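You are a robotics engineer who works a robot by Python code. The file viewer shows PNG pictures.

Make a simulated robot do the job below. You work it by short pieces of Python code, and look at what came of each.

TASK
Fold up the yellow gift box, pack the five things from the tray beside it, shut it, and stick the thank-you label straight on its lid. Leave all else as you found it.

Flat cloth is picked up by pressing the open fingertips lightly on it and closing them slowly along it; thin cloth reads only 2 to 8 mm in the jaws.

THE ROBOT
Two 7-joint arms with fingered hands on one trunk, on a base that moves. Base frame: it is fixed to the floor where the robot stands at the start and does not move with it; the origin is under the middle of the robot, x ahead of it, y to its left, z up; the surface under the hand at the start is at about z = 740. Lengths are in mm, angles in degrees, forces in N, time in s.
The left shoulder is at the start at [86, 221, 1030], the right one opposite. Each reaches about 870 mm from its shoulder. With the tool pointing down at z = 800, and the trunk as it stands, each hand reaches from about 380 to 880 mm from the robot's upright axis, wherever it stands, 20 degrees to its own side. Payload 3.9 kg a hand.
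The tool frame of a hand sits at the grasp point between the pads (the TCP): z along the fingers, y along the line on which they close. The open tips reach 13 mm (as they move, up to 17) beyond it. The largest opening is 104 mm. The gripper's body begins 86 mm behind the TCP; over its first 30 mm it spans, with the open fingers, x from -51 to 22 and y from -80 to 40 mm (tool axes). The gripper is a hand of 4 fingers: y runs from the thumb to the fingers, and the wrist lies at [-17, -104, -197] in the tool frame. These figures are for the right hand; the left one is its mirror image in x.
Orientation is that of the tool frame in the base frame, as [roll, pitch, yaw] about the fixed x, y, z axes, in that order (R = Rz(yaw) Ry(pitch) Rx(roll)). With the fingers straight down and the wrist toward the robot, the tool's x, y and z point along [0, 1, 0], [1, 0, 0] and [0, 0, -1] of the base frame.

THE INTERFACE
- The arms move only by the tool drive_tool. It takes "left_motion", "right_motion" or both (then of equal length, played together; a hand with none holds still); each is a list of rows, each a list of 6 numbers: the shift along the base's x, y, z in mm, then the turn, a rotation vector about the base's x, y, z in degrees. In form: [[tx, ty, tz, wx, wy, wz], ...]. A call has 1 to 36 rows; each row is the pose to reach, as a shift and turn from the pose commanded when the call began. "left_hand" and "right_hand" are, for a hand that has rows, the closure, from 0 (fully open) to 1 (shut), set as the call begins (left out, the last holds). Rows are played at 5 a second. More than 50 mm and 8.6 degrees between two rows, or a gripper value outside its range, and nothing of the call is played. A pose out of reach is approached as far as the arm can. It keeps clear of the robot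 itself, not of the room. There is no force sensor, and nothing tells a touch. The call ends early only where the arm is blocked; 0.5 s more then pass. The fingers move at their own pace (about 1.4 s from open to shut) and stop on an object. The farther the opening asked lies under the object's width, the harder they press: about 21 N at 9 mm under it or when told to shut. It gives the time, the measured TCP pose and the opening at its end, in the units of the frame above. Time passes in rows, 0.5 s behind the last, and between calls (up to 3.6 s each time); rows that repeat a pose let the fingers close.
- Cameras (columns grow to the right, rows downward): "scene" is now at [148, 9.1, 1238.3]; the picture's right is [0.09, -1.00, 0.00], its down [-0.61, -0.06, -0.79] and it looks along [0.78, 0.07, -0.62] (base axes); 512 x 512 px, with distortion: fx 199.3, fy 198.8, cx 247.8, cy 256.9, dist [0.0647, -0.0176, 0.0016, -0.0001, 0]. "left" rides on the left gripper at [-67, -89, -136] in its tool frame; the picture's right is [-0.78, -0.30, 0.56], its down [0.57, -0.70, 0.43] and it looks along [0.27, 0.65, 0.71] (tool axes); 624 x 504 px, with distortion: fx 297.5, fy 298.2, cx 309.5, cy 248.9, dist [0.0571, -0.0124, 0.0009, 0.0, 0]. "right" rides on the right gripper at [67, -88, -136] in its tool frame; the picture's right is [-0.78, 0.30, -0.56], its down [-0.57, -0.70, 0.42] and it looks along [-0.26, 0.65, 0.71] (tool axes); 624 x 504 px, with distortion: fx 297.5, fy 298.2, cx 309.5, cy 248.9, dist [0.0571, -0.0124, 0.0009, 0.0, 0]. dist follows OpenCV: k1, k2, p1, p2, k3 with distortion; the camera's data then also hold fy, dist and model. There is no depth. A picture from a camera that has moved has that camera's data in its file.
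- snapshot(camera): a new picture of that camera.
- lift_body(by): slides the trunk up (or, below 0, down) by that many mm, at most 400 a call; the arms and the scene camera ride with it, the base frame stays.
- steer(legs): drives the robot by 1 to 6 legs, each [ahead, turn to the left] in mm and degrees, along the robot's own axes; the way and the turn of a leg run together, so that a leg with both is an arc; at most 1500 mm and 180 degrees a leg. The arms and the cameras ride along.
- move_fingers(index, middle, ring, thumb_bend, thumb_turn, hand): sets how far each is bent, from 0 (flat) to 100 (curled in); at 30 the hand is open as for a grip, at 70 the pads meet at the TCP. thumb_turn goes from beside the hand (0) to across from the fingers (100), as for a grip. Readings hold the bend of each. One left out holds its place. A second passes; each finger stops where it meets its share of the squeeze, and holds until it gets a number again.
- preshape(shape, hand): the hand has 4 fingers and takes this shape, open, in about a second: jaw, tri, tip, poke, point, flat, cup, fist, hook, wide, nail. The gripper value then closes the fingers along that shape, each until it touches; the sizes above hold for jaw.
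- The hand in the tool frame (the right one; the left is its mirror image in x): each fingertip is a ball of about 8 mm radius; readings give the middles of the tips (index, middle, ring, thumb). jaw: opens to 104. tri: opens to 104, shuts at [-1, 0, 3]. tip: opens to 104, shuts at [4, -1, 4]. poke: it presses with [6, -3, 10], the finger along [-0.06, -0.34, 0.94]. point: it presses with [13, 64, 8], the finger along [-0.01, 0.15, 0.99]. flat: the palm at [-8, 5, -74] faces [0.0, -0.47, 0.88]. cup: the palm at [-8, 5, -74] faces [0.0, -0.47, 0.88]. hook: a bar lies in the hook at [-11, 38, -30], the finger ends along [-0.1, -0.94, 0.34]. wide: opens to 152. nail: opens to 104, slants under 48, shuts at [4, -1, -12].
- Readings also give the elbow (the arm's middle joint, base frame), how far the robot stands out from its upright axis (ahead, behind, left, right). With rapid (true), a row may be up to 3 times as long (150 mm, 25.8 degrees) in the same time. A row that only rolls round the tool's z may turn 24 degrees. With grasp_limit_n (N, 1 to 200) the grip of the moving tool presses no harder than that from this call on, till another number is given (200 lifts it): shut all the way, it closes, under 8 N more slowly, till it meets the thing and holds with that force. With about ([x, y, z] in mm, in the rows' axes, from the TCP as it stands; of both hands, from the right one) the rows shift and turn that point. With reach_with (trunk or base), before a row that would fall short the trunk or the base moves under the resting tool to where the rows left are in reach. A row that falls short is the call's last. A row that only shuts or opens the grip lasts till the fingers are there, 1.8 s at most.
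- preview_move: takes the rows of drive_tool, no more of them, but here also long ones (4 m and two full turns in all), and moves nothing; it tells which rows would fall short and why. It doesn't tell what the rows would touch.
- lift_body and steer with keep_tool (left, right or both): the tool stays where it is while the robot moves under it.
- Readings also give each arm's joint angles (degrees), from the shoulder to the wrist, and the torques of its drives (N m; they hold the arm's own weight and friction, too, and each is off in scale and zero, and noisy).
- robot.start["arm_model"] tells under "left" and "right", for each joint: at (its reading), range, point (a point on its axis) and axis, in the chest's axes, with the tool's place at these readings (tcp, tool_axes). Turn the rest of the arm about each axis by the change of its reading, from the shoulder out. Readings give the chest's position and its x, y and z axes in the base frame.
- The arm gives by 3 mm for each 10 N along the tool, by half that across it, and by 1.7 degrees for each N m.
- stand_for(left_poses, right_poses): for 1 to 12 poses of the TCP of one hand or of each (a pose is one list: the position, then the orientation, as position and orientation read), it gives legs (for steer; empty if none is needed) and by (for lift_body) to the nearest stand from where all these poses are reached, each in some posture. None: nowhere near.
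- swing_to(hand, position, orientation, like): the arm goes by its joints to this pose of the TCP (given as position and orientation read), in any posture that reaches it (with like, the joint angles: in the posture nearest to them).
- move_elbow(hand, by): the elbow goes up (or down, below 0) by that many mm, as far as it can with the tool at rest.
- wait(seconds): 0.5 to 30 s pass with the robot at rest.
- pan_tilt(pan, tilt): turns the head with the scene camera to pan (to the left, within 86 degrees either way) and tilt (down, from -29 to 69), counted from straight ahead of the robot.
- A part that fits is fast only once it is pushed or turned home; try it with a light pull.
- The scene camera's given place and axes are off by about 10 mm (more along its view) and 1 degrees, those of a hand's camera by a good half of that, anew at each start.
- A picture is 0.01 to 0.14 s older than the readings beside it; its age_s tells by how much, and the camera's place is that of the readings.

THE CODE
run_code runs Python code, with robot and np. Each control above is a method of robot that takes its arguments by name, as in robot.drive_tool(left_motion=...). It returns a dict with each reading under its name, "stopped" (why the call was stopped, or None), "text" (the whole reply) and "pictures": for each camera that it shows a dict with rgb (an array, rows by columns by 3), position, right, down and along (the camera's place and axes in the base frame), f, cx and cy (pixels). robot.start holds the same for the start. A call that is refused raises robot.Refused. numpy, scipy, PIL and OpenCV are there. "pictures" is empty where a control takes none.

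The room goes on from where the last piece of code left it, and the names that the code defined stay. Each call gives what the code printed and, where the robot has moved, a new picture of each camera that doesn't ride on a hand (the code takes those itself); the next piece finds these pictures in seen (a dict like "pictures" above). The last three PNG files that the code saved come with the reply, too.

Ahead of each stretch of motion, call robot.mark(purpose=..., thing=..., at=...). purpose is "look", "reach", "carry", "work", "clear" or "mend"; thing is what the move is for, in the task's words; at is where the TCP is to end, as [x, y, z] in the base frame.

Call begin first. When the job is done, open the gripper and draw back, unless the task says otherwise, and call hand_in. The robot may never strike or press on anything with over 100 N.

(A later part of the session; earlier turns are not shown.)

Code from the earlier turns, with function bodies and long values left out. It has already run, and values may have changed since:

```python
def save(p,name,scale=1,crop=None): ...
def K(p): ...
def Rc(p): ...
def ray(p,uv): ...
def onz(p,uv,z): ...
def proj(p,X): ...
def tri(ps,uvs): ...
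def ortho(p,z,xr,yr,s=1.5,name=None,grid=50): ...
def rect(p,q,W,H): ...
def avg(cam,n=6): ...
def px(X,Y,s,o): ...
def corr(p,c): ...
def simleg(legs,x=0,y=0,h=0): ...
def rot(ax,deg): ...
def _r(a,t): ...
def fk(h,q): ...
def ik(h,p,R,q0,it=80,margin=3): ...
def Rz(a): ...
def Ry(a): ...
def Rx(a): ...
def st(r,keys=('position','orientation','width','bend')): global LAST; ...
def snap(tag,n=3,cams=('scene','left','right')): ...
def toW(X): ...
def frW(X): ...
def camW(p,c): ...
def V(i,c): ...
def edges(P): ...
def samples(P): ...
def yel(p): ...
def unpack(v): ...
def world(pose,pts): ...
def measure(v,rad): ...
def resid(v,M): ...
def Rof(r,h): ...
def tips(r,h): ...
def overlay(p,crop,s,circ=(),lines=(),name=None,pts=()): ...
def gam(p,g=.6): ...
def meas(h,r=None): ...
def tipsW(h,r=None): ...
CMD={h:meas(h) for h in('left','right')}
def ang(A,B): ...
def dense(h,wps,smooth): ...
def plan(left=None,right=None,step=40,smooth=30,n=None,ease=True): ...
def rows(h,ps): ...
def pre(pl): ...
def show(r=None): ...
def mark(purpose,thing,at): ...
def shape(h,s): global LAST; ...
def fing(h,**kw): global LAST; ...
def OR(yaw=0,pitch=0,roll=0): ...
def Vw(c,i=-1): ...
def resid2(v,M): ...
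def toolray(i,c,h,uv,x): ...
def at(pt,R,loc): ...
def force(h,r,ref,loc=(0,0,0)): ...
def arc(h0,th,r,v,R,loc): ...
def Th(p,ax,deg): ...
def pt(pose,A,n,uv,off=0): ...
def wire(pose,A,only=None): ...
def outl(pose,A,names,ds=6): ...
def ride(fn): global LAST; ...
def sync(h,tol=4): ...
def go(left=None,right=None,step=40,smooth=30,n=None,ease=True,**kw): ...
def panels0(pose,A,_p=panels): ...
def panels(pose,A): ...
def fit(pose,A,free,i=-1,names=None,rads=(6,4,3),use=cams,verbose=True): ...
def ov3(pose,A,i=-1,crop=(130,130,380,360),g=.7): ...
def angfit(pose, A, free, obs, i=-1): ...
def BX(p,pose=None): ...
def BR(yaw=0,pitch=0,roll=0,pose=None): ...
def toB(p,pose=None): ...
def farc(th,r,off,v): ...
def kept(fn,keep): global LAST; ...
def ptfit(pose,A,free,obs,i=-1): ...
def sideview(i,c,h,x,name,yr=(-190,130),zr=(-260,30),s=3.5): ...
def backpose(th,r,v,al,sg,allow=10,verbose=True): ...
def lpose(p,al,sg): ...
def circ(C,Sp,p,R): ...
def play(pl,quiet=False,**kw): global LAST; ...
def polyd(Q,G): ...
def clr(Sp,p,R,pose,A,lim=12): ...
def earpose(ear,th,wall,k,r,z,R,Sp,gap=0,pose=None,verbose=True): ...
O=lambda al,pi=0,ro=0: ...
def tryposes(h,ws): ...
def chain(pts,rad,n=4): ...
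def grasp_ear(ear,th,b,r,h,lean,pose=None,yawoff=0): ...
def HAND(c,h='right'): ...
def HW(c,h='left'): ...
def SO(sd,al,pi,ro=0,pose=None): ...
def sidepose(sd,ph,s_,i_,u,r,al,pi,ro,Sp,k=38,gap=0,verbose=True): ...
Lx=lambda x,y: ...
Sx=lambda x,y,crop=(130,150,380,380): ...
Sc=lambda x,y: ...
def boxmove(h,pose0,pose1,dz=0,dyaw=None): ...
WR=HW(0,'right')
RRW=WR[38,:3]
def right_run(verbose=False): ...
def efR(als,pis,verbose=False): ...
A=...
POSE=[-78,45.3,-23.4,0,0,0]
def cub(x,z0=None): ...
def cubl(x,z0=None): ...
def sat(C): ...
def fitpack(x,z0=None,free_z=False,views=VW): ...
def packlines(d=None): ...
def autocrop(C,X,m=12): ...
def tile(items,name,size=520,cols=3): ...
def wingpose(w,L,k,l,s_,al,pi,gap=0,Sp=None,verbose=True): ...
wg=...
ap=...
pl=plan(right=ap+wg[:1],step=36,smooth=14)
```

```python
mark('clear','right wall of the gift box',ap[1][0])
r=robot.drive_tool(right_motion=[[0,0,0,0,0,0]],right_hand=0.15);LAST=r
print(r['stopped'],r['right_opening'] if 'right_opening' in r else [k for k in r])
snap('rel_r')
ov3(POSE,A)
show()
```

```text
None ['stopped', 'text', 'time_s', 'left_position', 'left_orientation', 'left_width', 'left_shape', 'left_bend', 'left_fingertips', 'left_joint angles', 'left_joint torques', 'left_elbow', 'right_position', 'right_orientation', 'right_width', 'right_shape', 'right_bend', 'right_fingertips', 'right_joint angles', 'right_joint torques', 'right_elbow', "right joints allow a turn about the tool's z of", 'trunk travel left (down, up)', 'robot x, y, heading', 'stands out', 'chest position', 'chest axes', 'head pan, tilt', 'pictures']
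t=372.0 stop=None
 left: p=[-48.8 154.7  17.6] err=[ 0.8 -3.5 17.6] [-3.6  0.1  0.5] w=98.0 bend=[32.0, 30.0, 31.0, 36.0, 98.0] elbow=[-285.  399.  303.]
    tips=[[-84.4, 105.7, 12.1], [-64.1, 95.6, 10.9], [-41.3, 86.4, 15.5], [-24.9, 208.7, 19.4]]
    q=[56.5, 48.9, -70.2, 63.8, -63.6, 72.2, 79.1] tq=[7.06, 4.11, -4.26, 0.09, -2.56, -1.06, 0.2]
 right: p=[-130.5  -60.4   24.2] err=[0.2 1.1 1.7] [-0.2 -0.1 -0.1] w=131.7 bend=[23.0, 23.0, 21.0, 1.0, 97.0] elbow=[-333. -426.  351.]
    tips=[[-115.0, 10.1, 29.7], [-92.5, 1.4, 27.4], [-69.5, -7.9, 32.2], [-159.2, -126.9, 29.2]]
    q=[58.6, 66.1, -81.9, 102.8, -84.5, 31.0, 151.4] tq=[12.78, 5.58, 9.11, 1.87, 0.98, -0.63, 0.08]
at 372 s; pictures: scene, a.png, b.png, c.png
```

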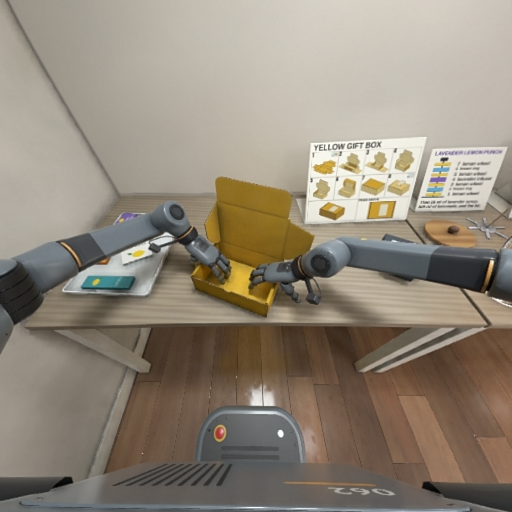

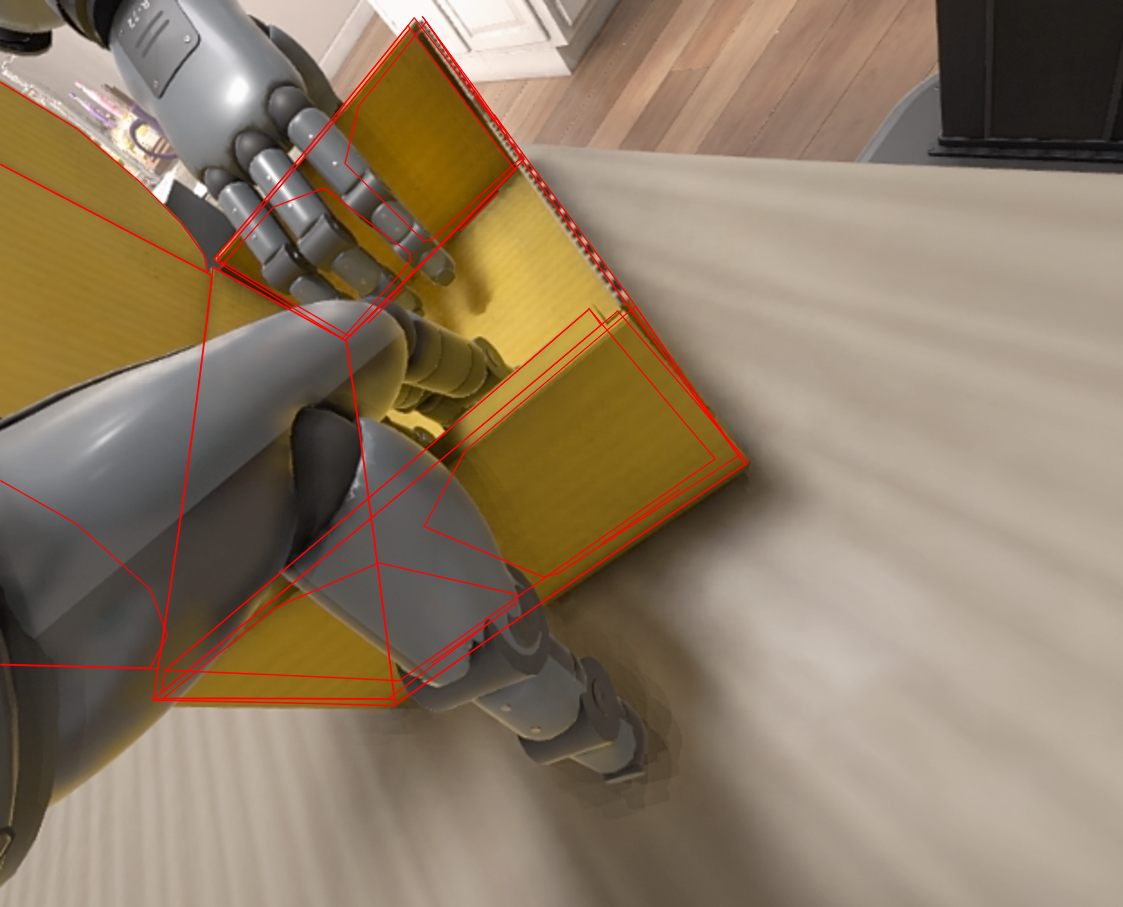

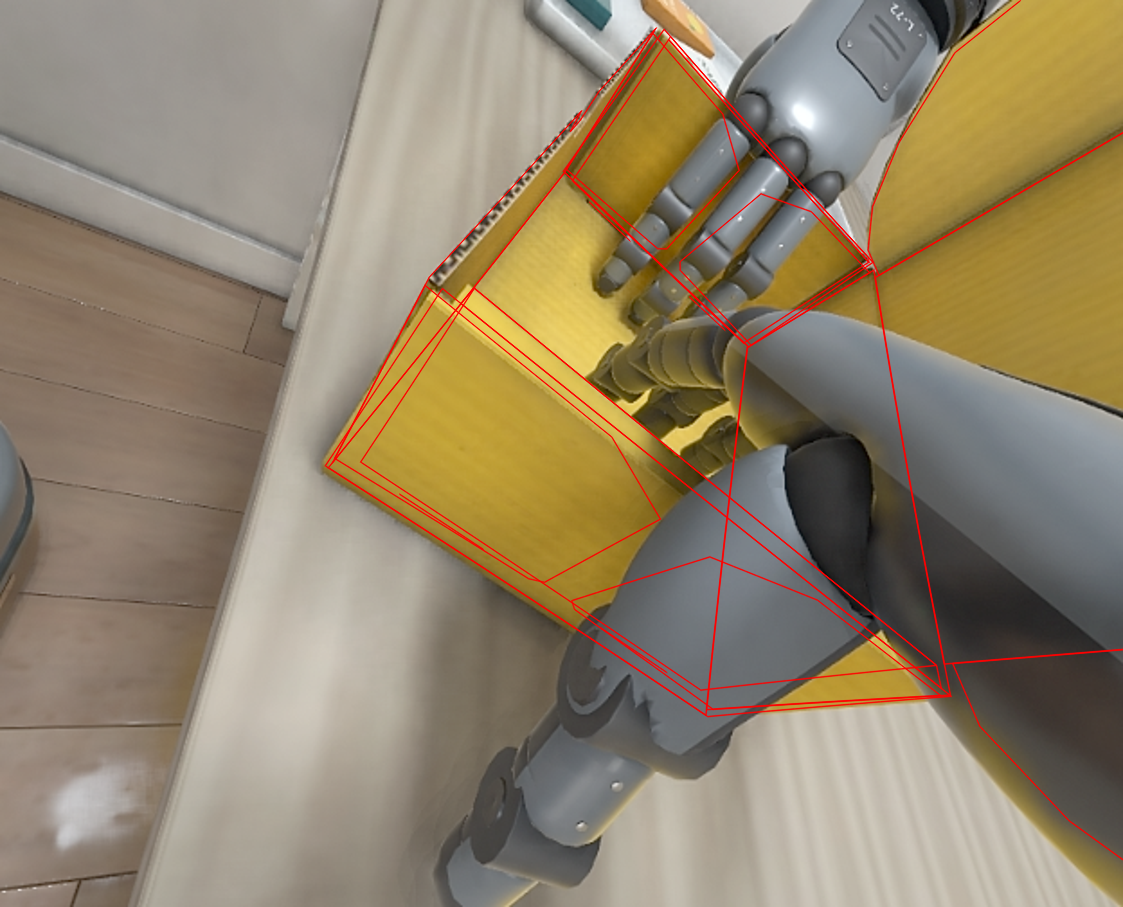

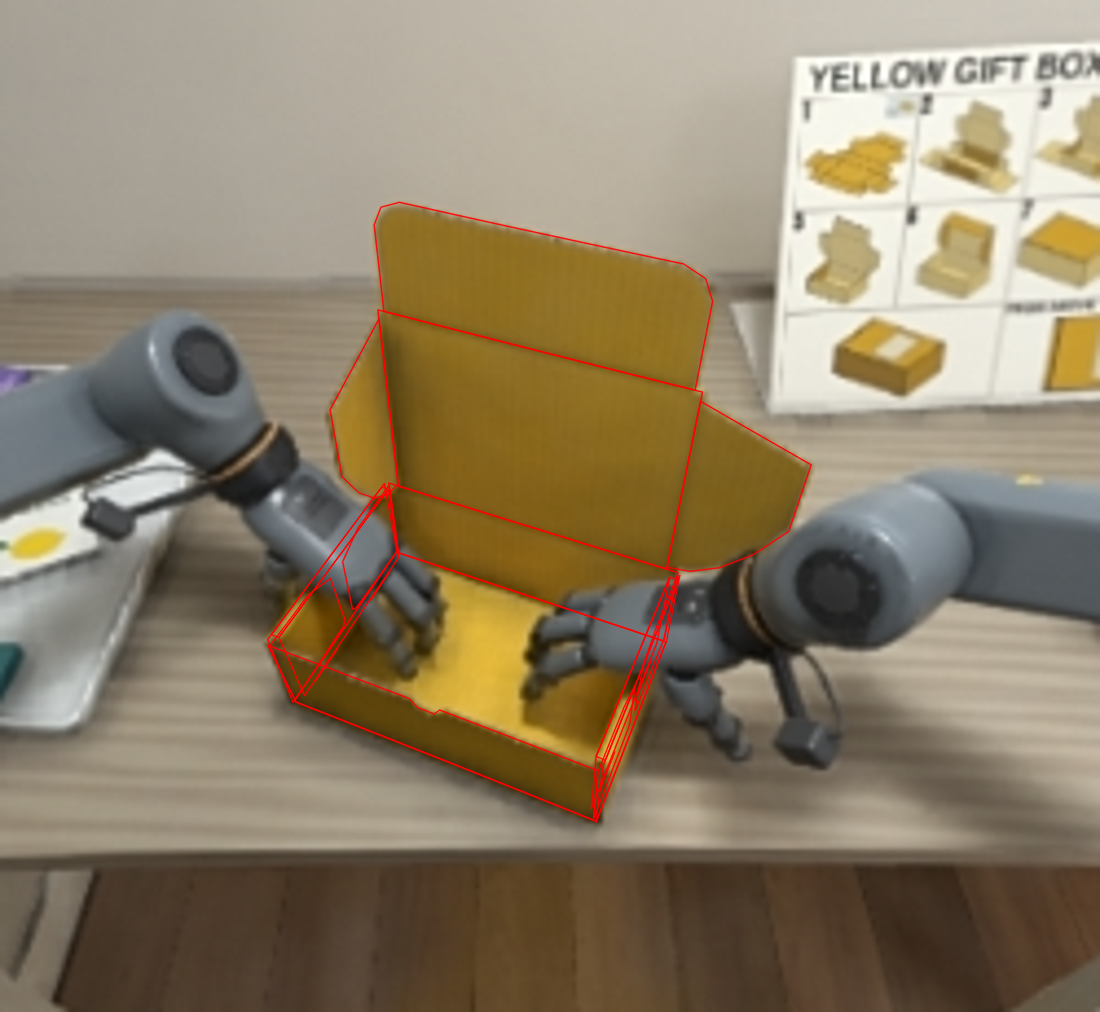

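```python
mark('reach','right wing of the lid',ap[-1][0])
go(right=ap,step=42,smooth=25,right_hand=0,quiet=True)
snap('ap',1)
mark('work','fold the right wing of the lid',wg[3][0])
go(right=wg[:4],step=25,smooth=15)
snap('wg3')
ov3(POSE,{**A,'wR':90})
```

```text
t=376.6 stop=None
 left: p=[-48.3 153.4  16.7] err=[ 1.4 -4.8 16.7] [-3.5  0.1  0.4] w=96.6 bend=[32.0, 30.0, 31.0, 36.0, 98.0] elbow=[-285.  399.  303.]
    tips=[[-83.9, 104.5, 11.1], [-62.7, 94.2, 11.3], [-40.8, 85.2, 14.5], [-24.2, 207.4, 18.6]]
    q=[56.5, 48.9, -70.2, 63.8, -63.7, 72.2, 79.1] tq=[7.87, 4.79, -3.96, -0.25, -2.56, -1.09, 0.21]
 right: p=[-136.  -159.   110.3] err=[-0.1  0.3  1.9] [-0.2 -0.1 -0.2] w=152.0 bend=[15.0, 16.0, 13.0, 0.0, 96.0] elbow=[-437. -481.  395.]
    tips=[[-118.5, -80.6, 137.9], [-94.5, -89.5, 138.3], [-70.6, -101.0, 141.6], [-169.7, -236.7, 109.6]]
    q=[41.6, 89.9, -65.9, 112.6, -48.6, 31.5, 113.0] tq=[9.52, 8.19, 8.96, 1.4, 1.25, -0.19, 0.05]
at 377 s; pictures: scene, a.png, b.png, c.png
```

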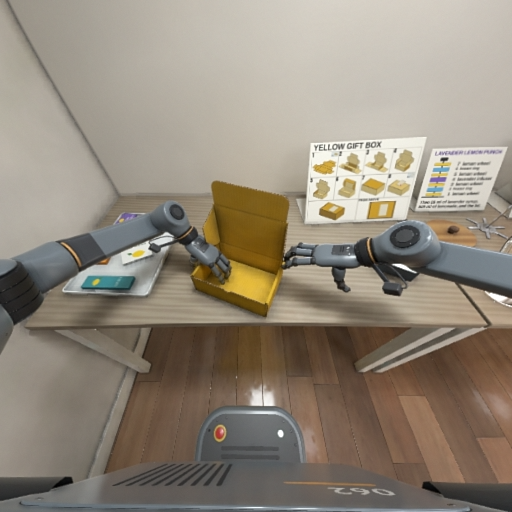

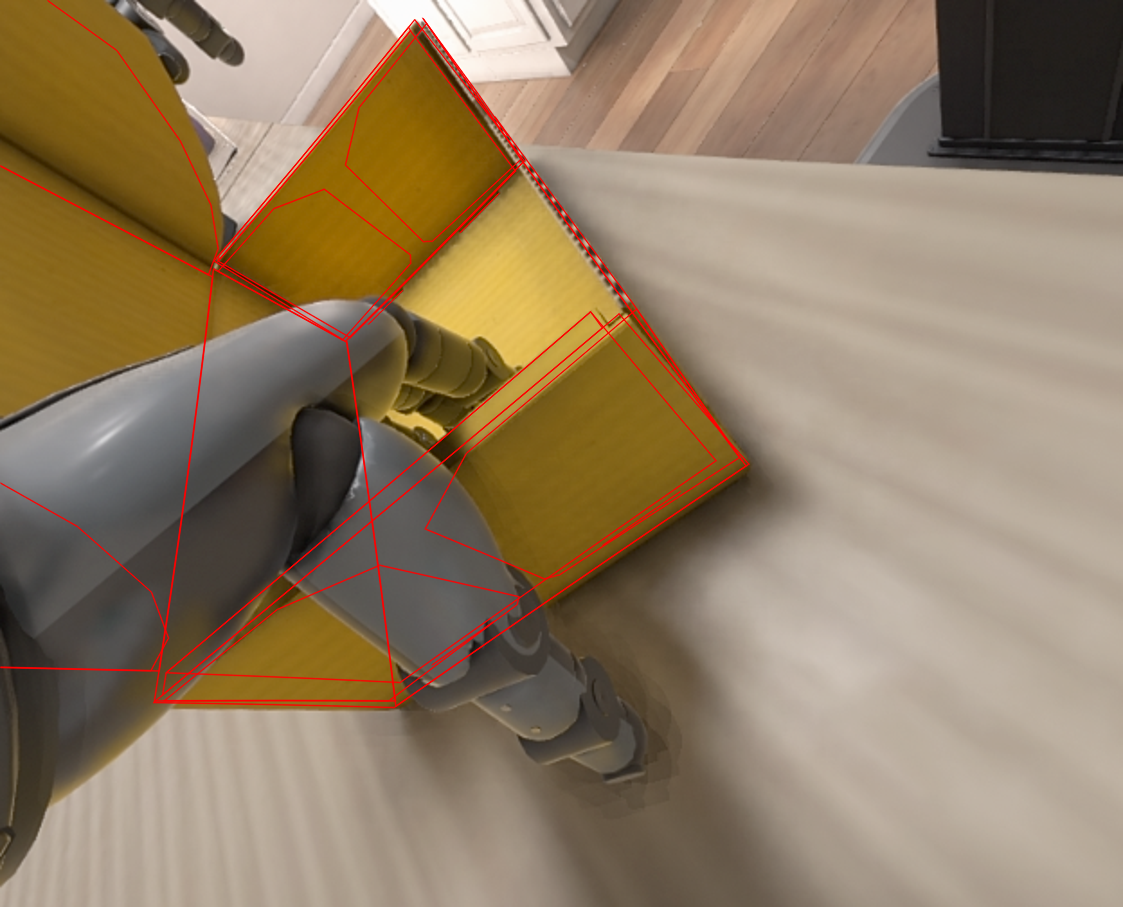

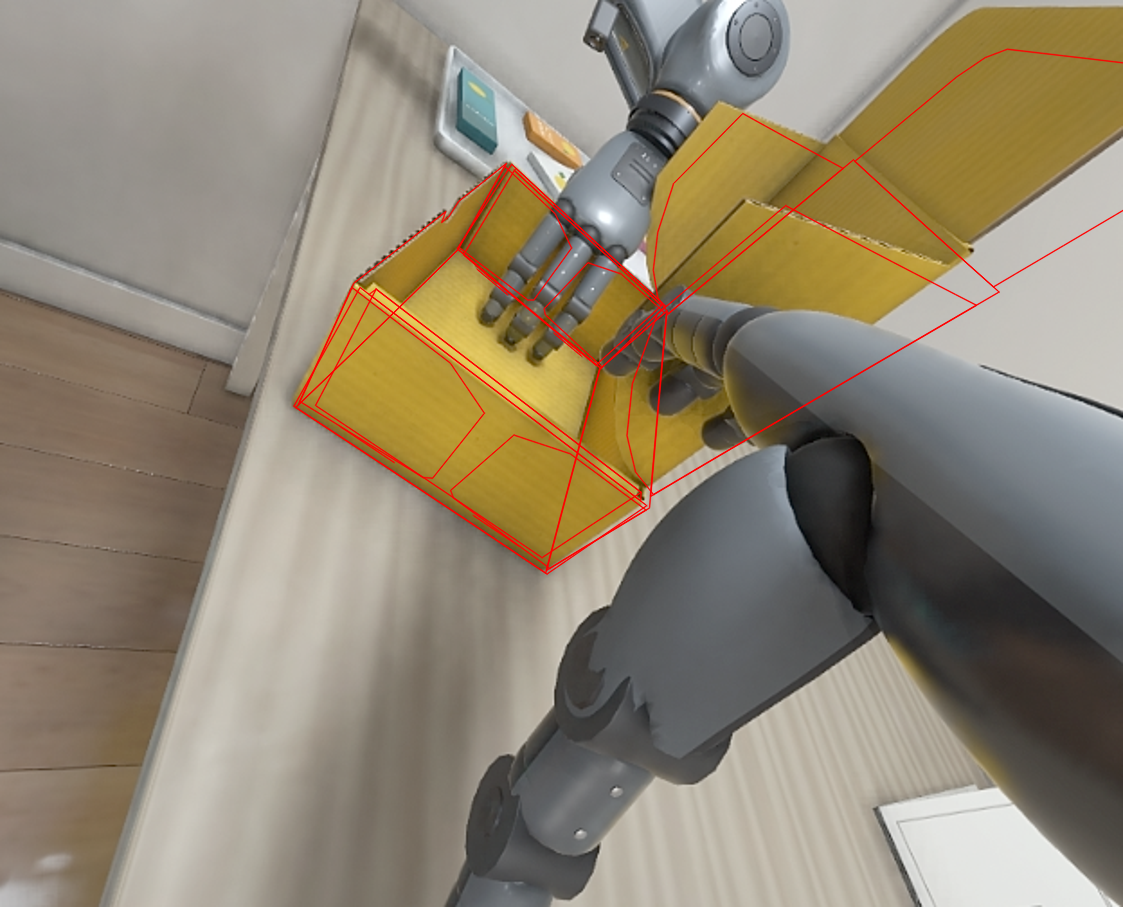

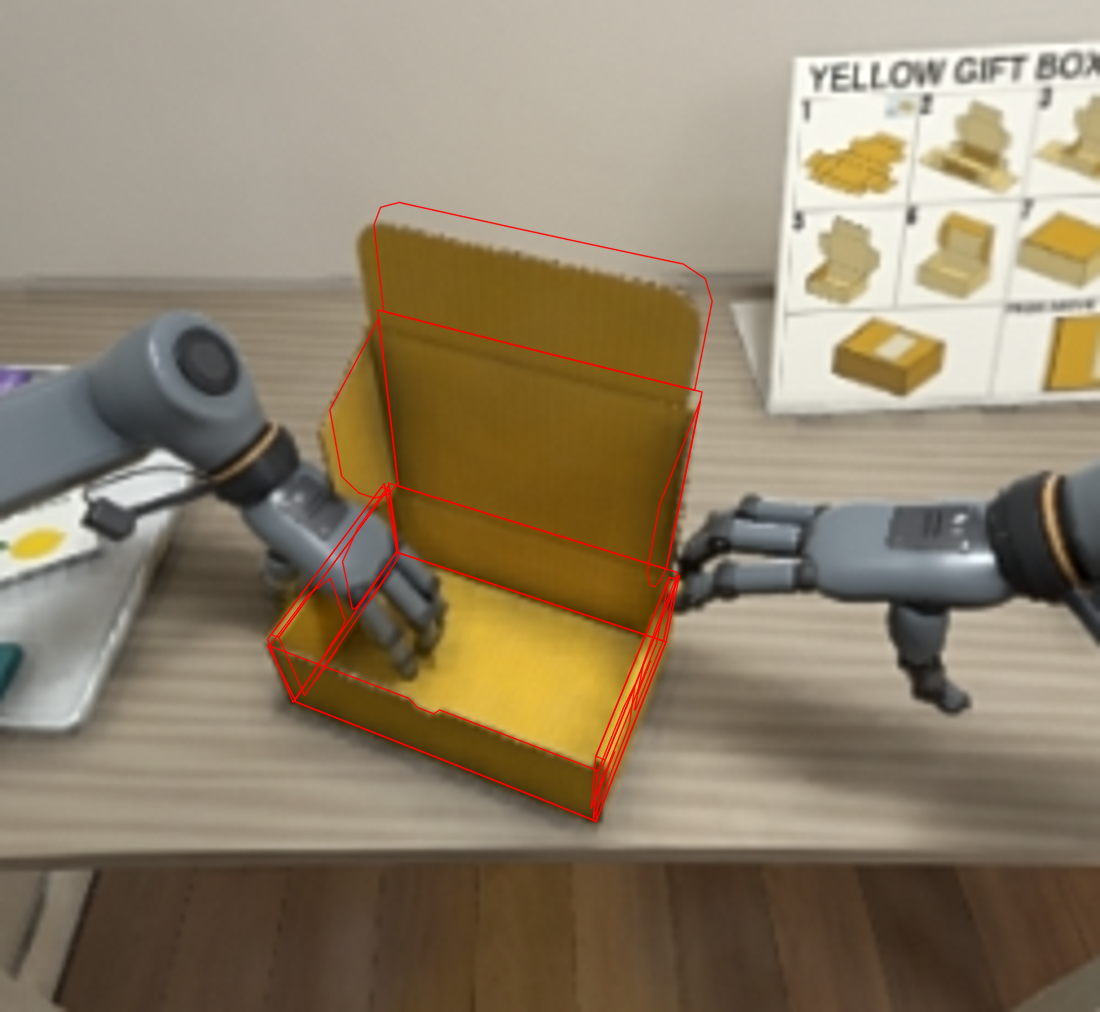

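```python
A1={**A,'wR':82,'L':6}
for (p,R) in [meas('right')]+wg[3:]:
    print(toB(p).round(), [toB(p+R@WR[k,:3]).round() for k in (12,25,38,51)])
print(clr(WR,*meas('right'),POSE,A1))
ov3(POSE,A1)
```

```text
[  28. -211.  110.] [array([  13., -131.,  139.]), array([  39., -127.,  139.]), array([  66., -129.,  143.]), array([  28., -296.,  107.])]
[  28. -211.  108.] [array([  13., -132.,  138.]), array([  39., -127.,  137.]), array([  66., -129.,  142.]), array([  28., -296.,  105.])]
[  14. -194.  113.] [array([   4., -114.,  142.]), array([  30., -111.,  141.]), array([  57., -115.,  146.]), array([  10., -280.,  109.])]
[   4. -170.  112.] [array([ -2., -90., 141.]), array([ 24., -88., 140.]), array([ 51., -93., 145.]), array([  -5., -255.,  108.])]
[  18. -154.  113.] [array([ 14., -74., 142.]), array([ 40., -73., 141.]), array([ 67., -79., 146.]), array([   6., -239.,  109.])]
[  28. -144.  110.] [array([ 27., -63., 139.]), array([ 54., -63., 138.]), array([ 80., -70., 143.]), array([  13., -228.,  106.])]
{'wR': (25, 2.0)}
at 377 s; pictures: a.png, b.png, c.png
```

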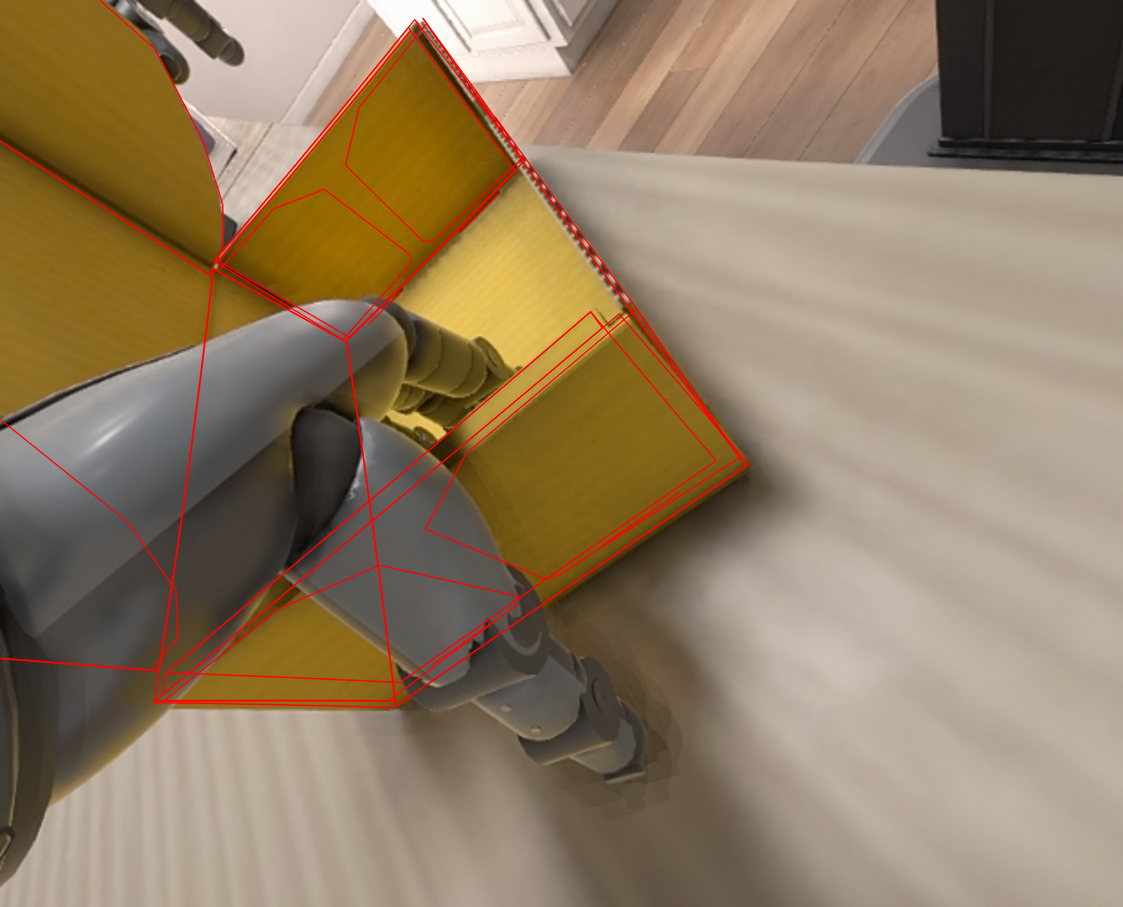

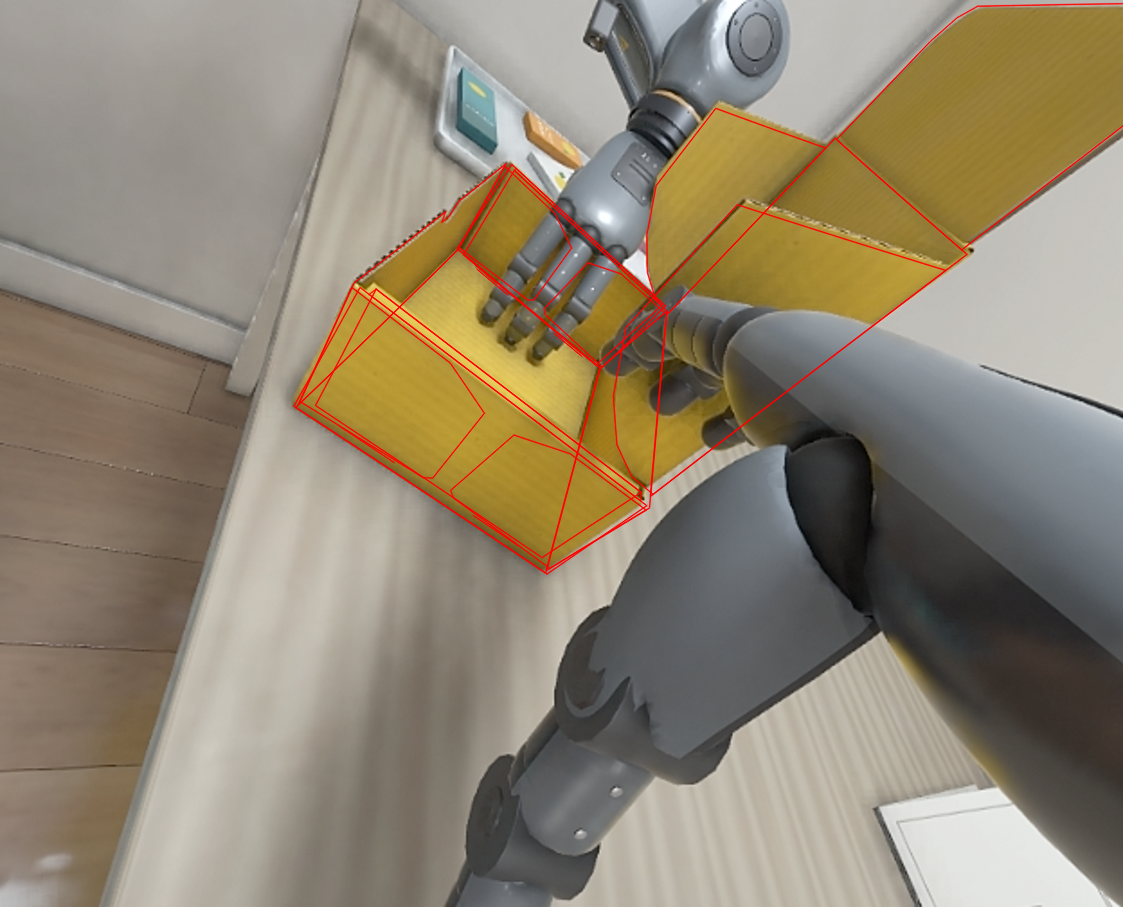

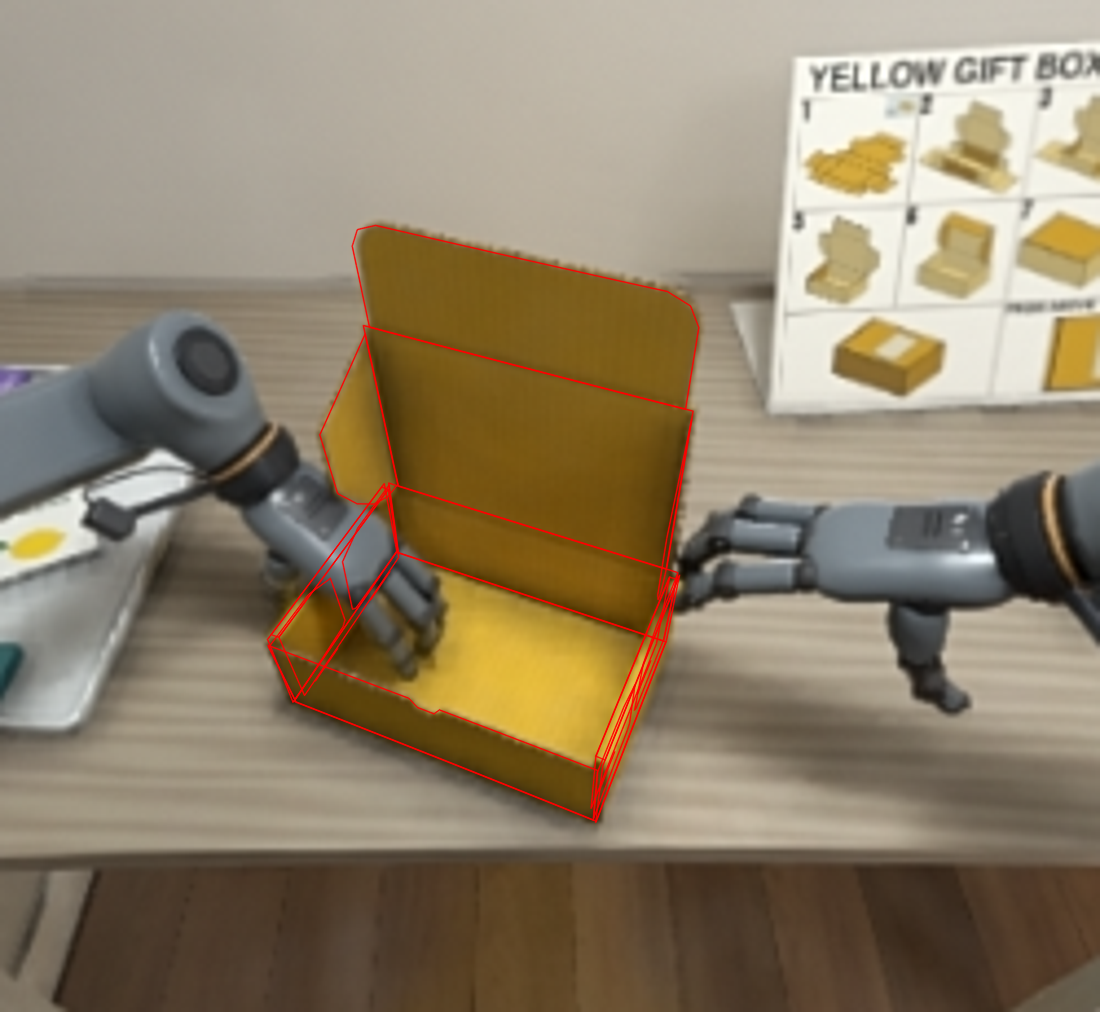

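```python
mark('work','fold the right wing of the lid',wg[-1][0])
go(right=wg[4:],step=18,smooth=12)
snap('wg7')
ov3(POSE,{**A,'wR':150,'L':-20})
```

```text
t=378.9 stop=None
 left: p=[-48.2 153.9  17. ] err=[ 1.4 -4.3 17. ] [-3.6  0.1  0.5] w=97.9 bend=[32.0, 30.0, 31.0, 36.0, 98.0] elbow=[-285.  399.  303.]
    tips=[[-83.8, 104.9, 11.5], [-62.9, 94.8, 10.5], [-40.7, 85.7, 14.9], [-24.3, 207.9, 18.8]]
    q=[56.5, 48.9, -70.2, 63.8, -63.7, 72.2, 79.1] tq=[6.72, 4.43, -4.27, -0.26, -2.62, -0.96, 0.22]
 right: p=[-110.9  -95.5  111.7] err=[-1.8  2.2  1.9] [-0.3 -0.3 -0.2] w=152.0 bend=[14.0, 16.0, 11.0, 0.0, 96.0] elbow=[-385. -464.  395.]
    tips=[[-80.1, -21.4, 139.3], [-58.0, -34.2, 139.7], [-34.0, -47.7, 144.4], [-157.6, -166.2, 111.0]]
    q=[57.6, 81.6, -76.3, 112.3, -73.7, 23.9, 150.2] tq=[11.88, 6.81, 9.41, -0.19, 0.95, -1.12, 0.1]
at 379 s; pictures: scene, a.png, b.png, c.png
```

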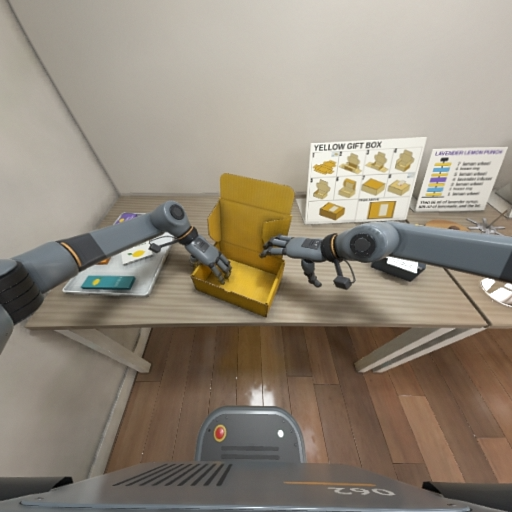

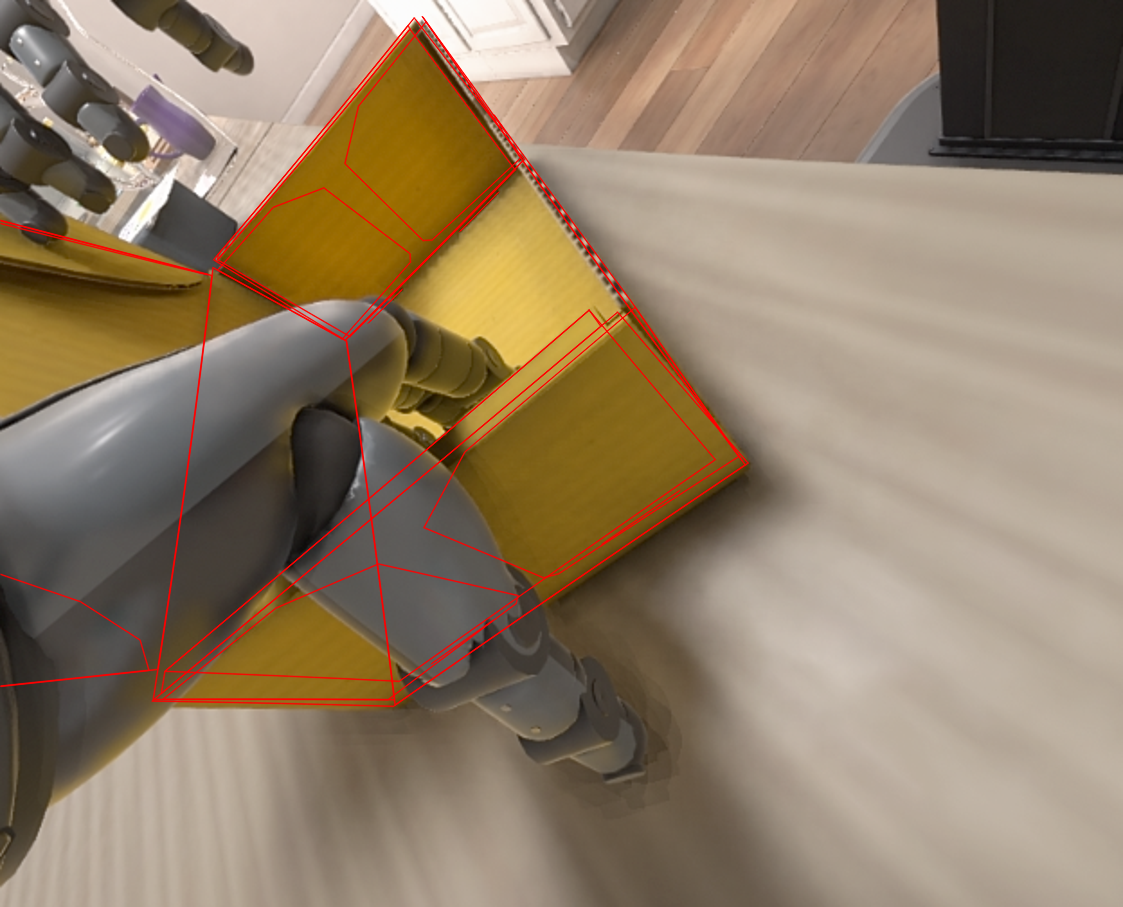

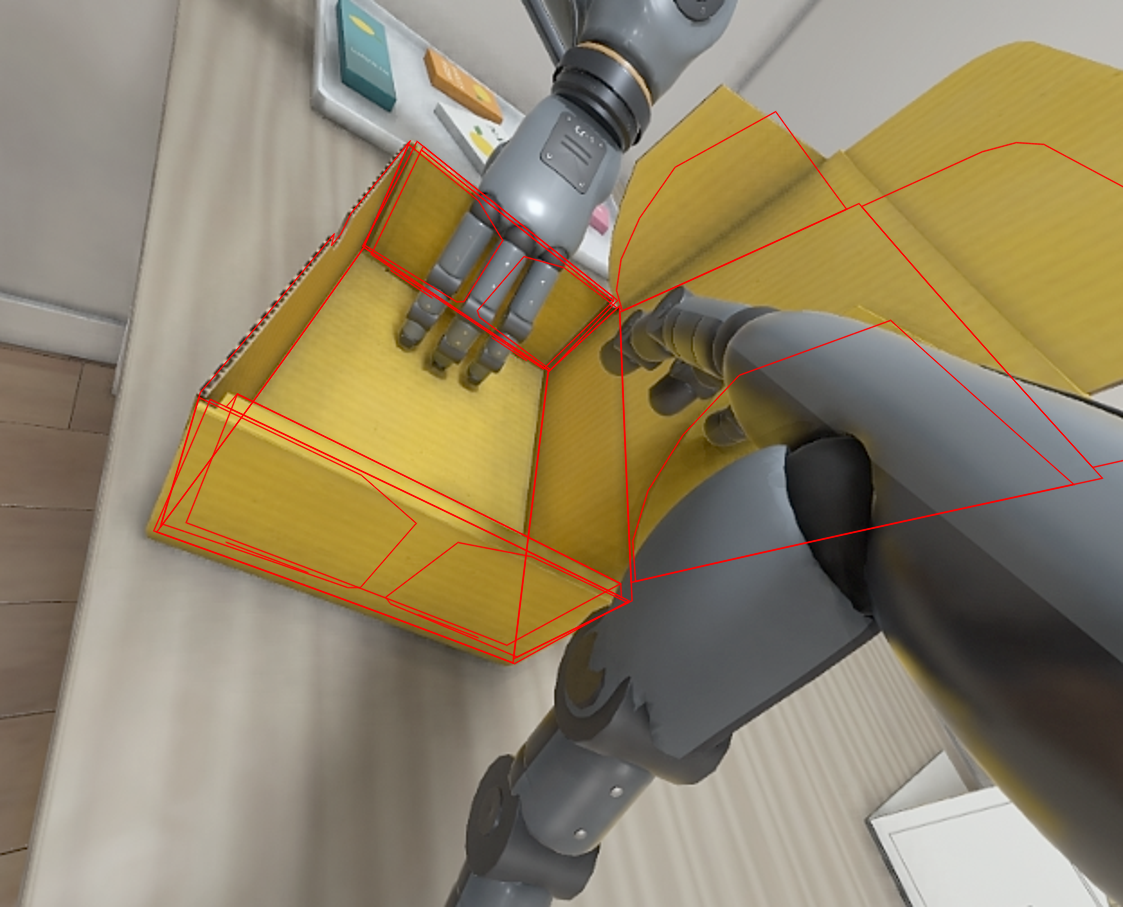

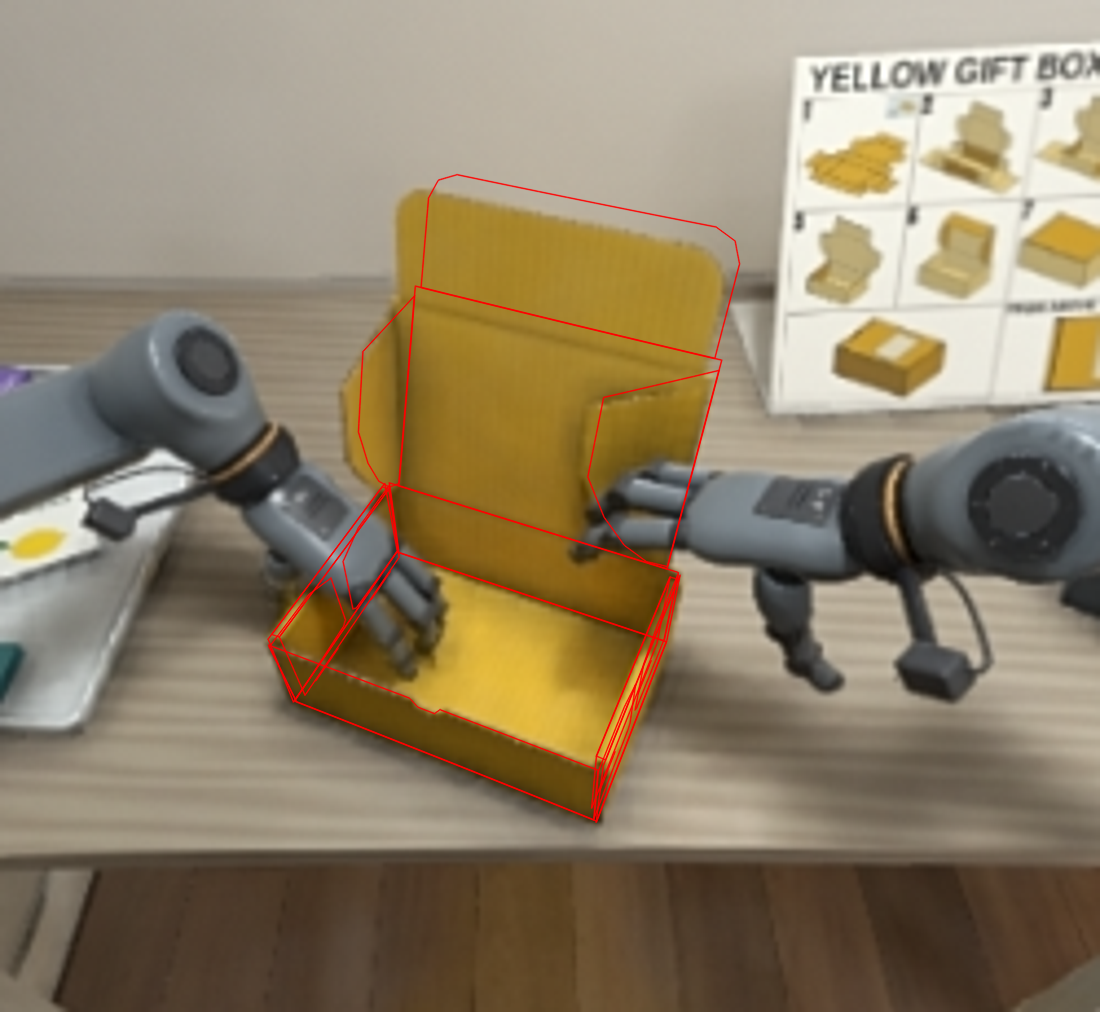

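```python
obs=[('scene','wR',(160+ 0,0),None)]
G=panels(POSE,A)[1]
print({k:np.round(G[k],1).tolist() for k in ('wR','wL','L','T')})
A1={**A,'wR':162,'L':-12}
_,A1=fit(POSE,A1,['L','T','wL'],names=['L','T','wL'],use=('scene','right'))
print(clr(WR,*meas('right'),POSE,A1,lim=30))
ov3(POSE,A1)
```

```text
{'wR': [[162.0, -109.5], [165.0, -126.0], [177.0, -145.0], [198.0, -164.0], [227.0, -181.0], [282.6, -181.0], [307.3, -109.5]], 'wL': [[162.0, 109.5], [165.0, 126.0], [177.0, 145.0], [198.0, 164.0], [227.0, 181.0], [282.6, 181.0], [307.3, 109.5]], 'L': [[160.0, -109.5], [314.0, -109.5], [314.0, 109.5], [160.0, 109.5]], 'T': [[314.0, -105.0], [372.0, -105.0], [384.0, -99.0], [389.5, -86.0], [389.5, 86.0], [384.0, 99.0], [372.0, 105.0], [314.0, 105.0]]}
{'L': -7.0, 'T': 0.8, 'wL': 93.7} {'scene': 98, 'right': 14} med 0.19
{'L': (38, 9.2), 'wR': (38, -5.9)}
at 379 s; pictures: a.png, b.png, c.png
```

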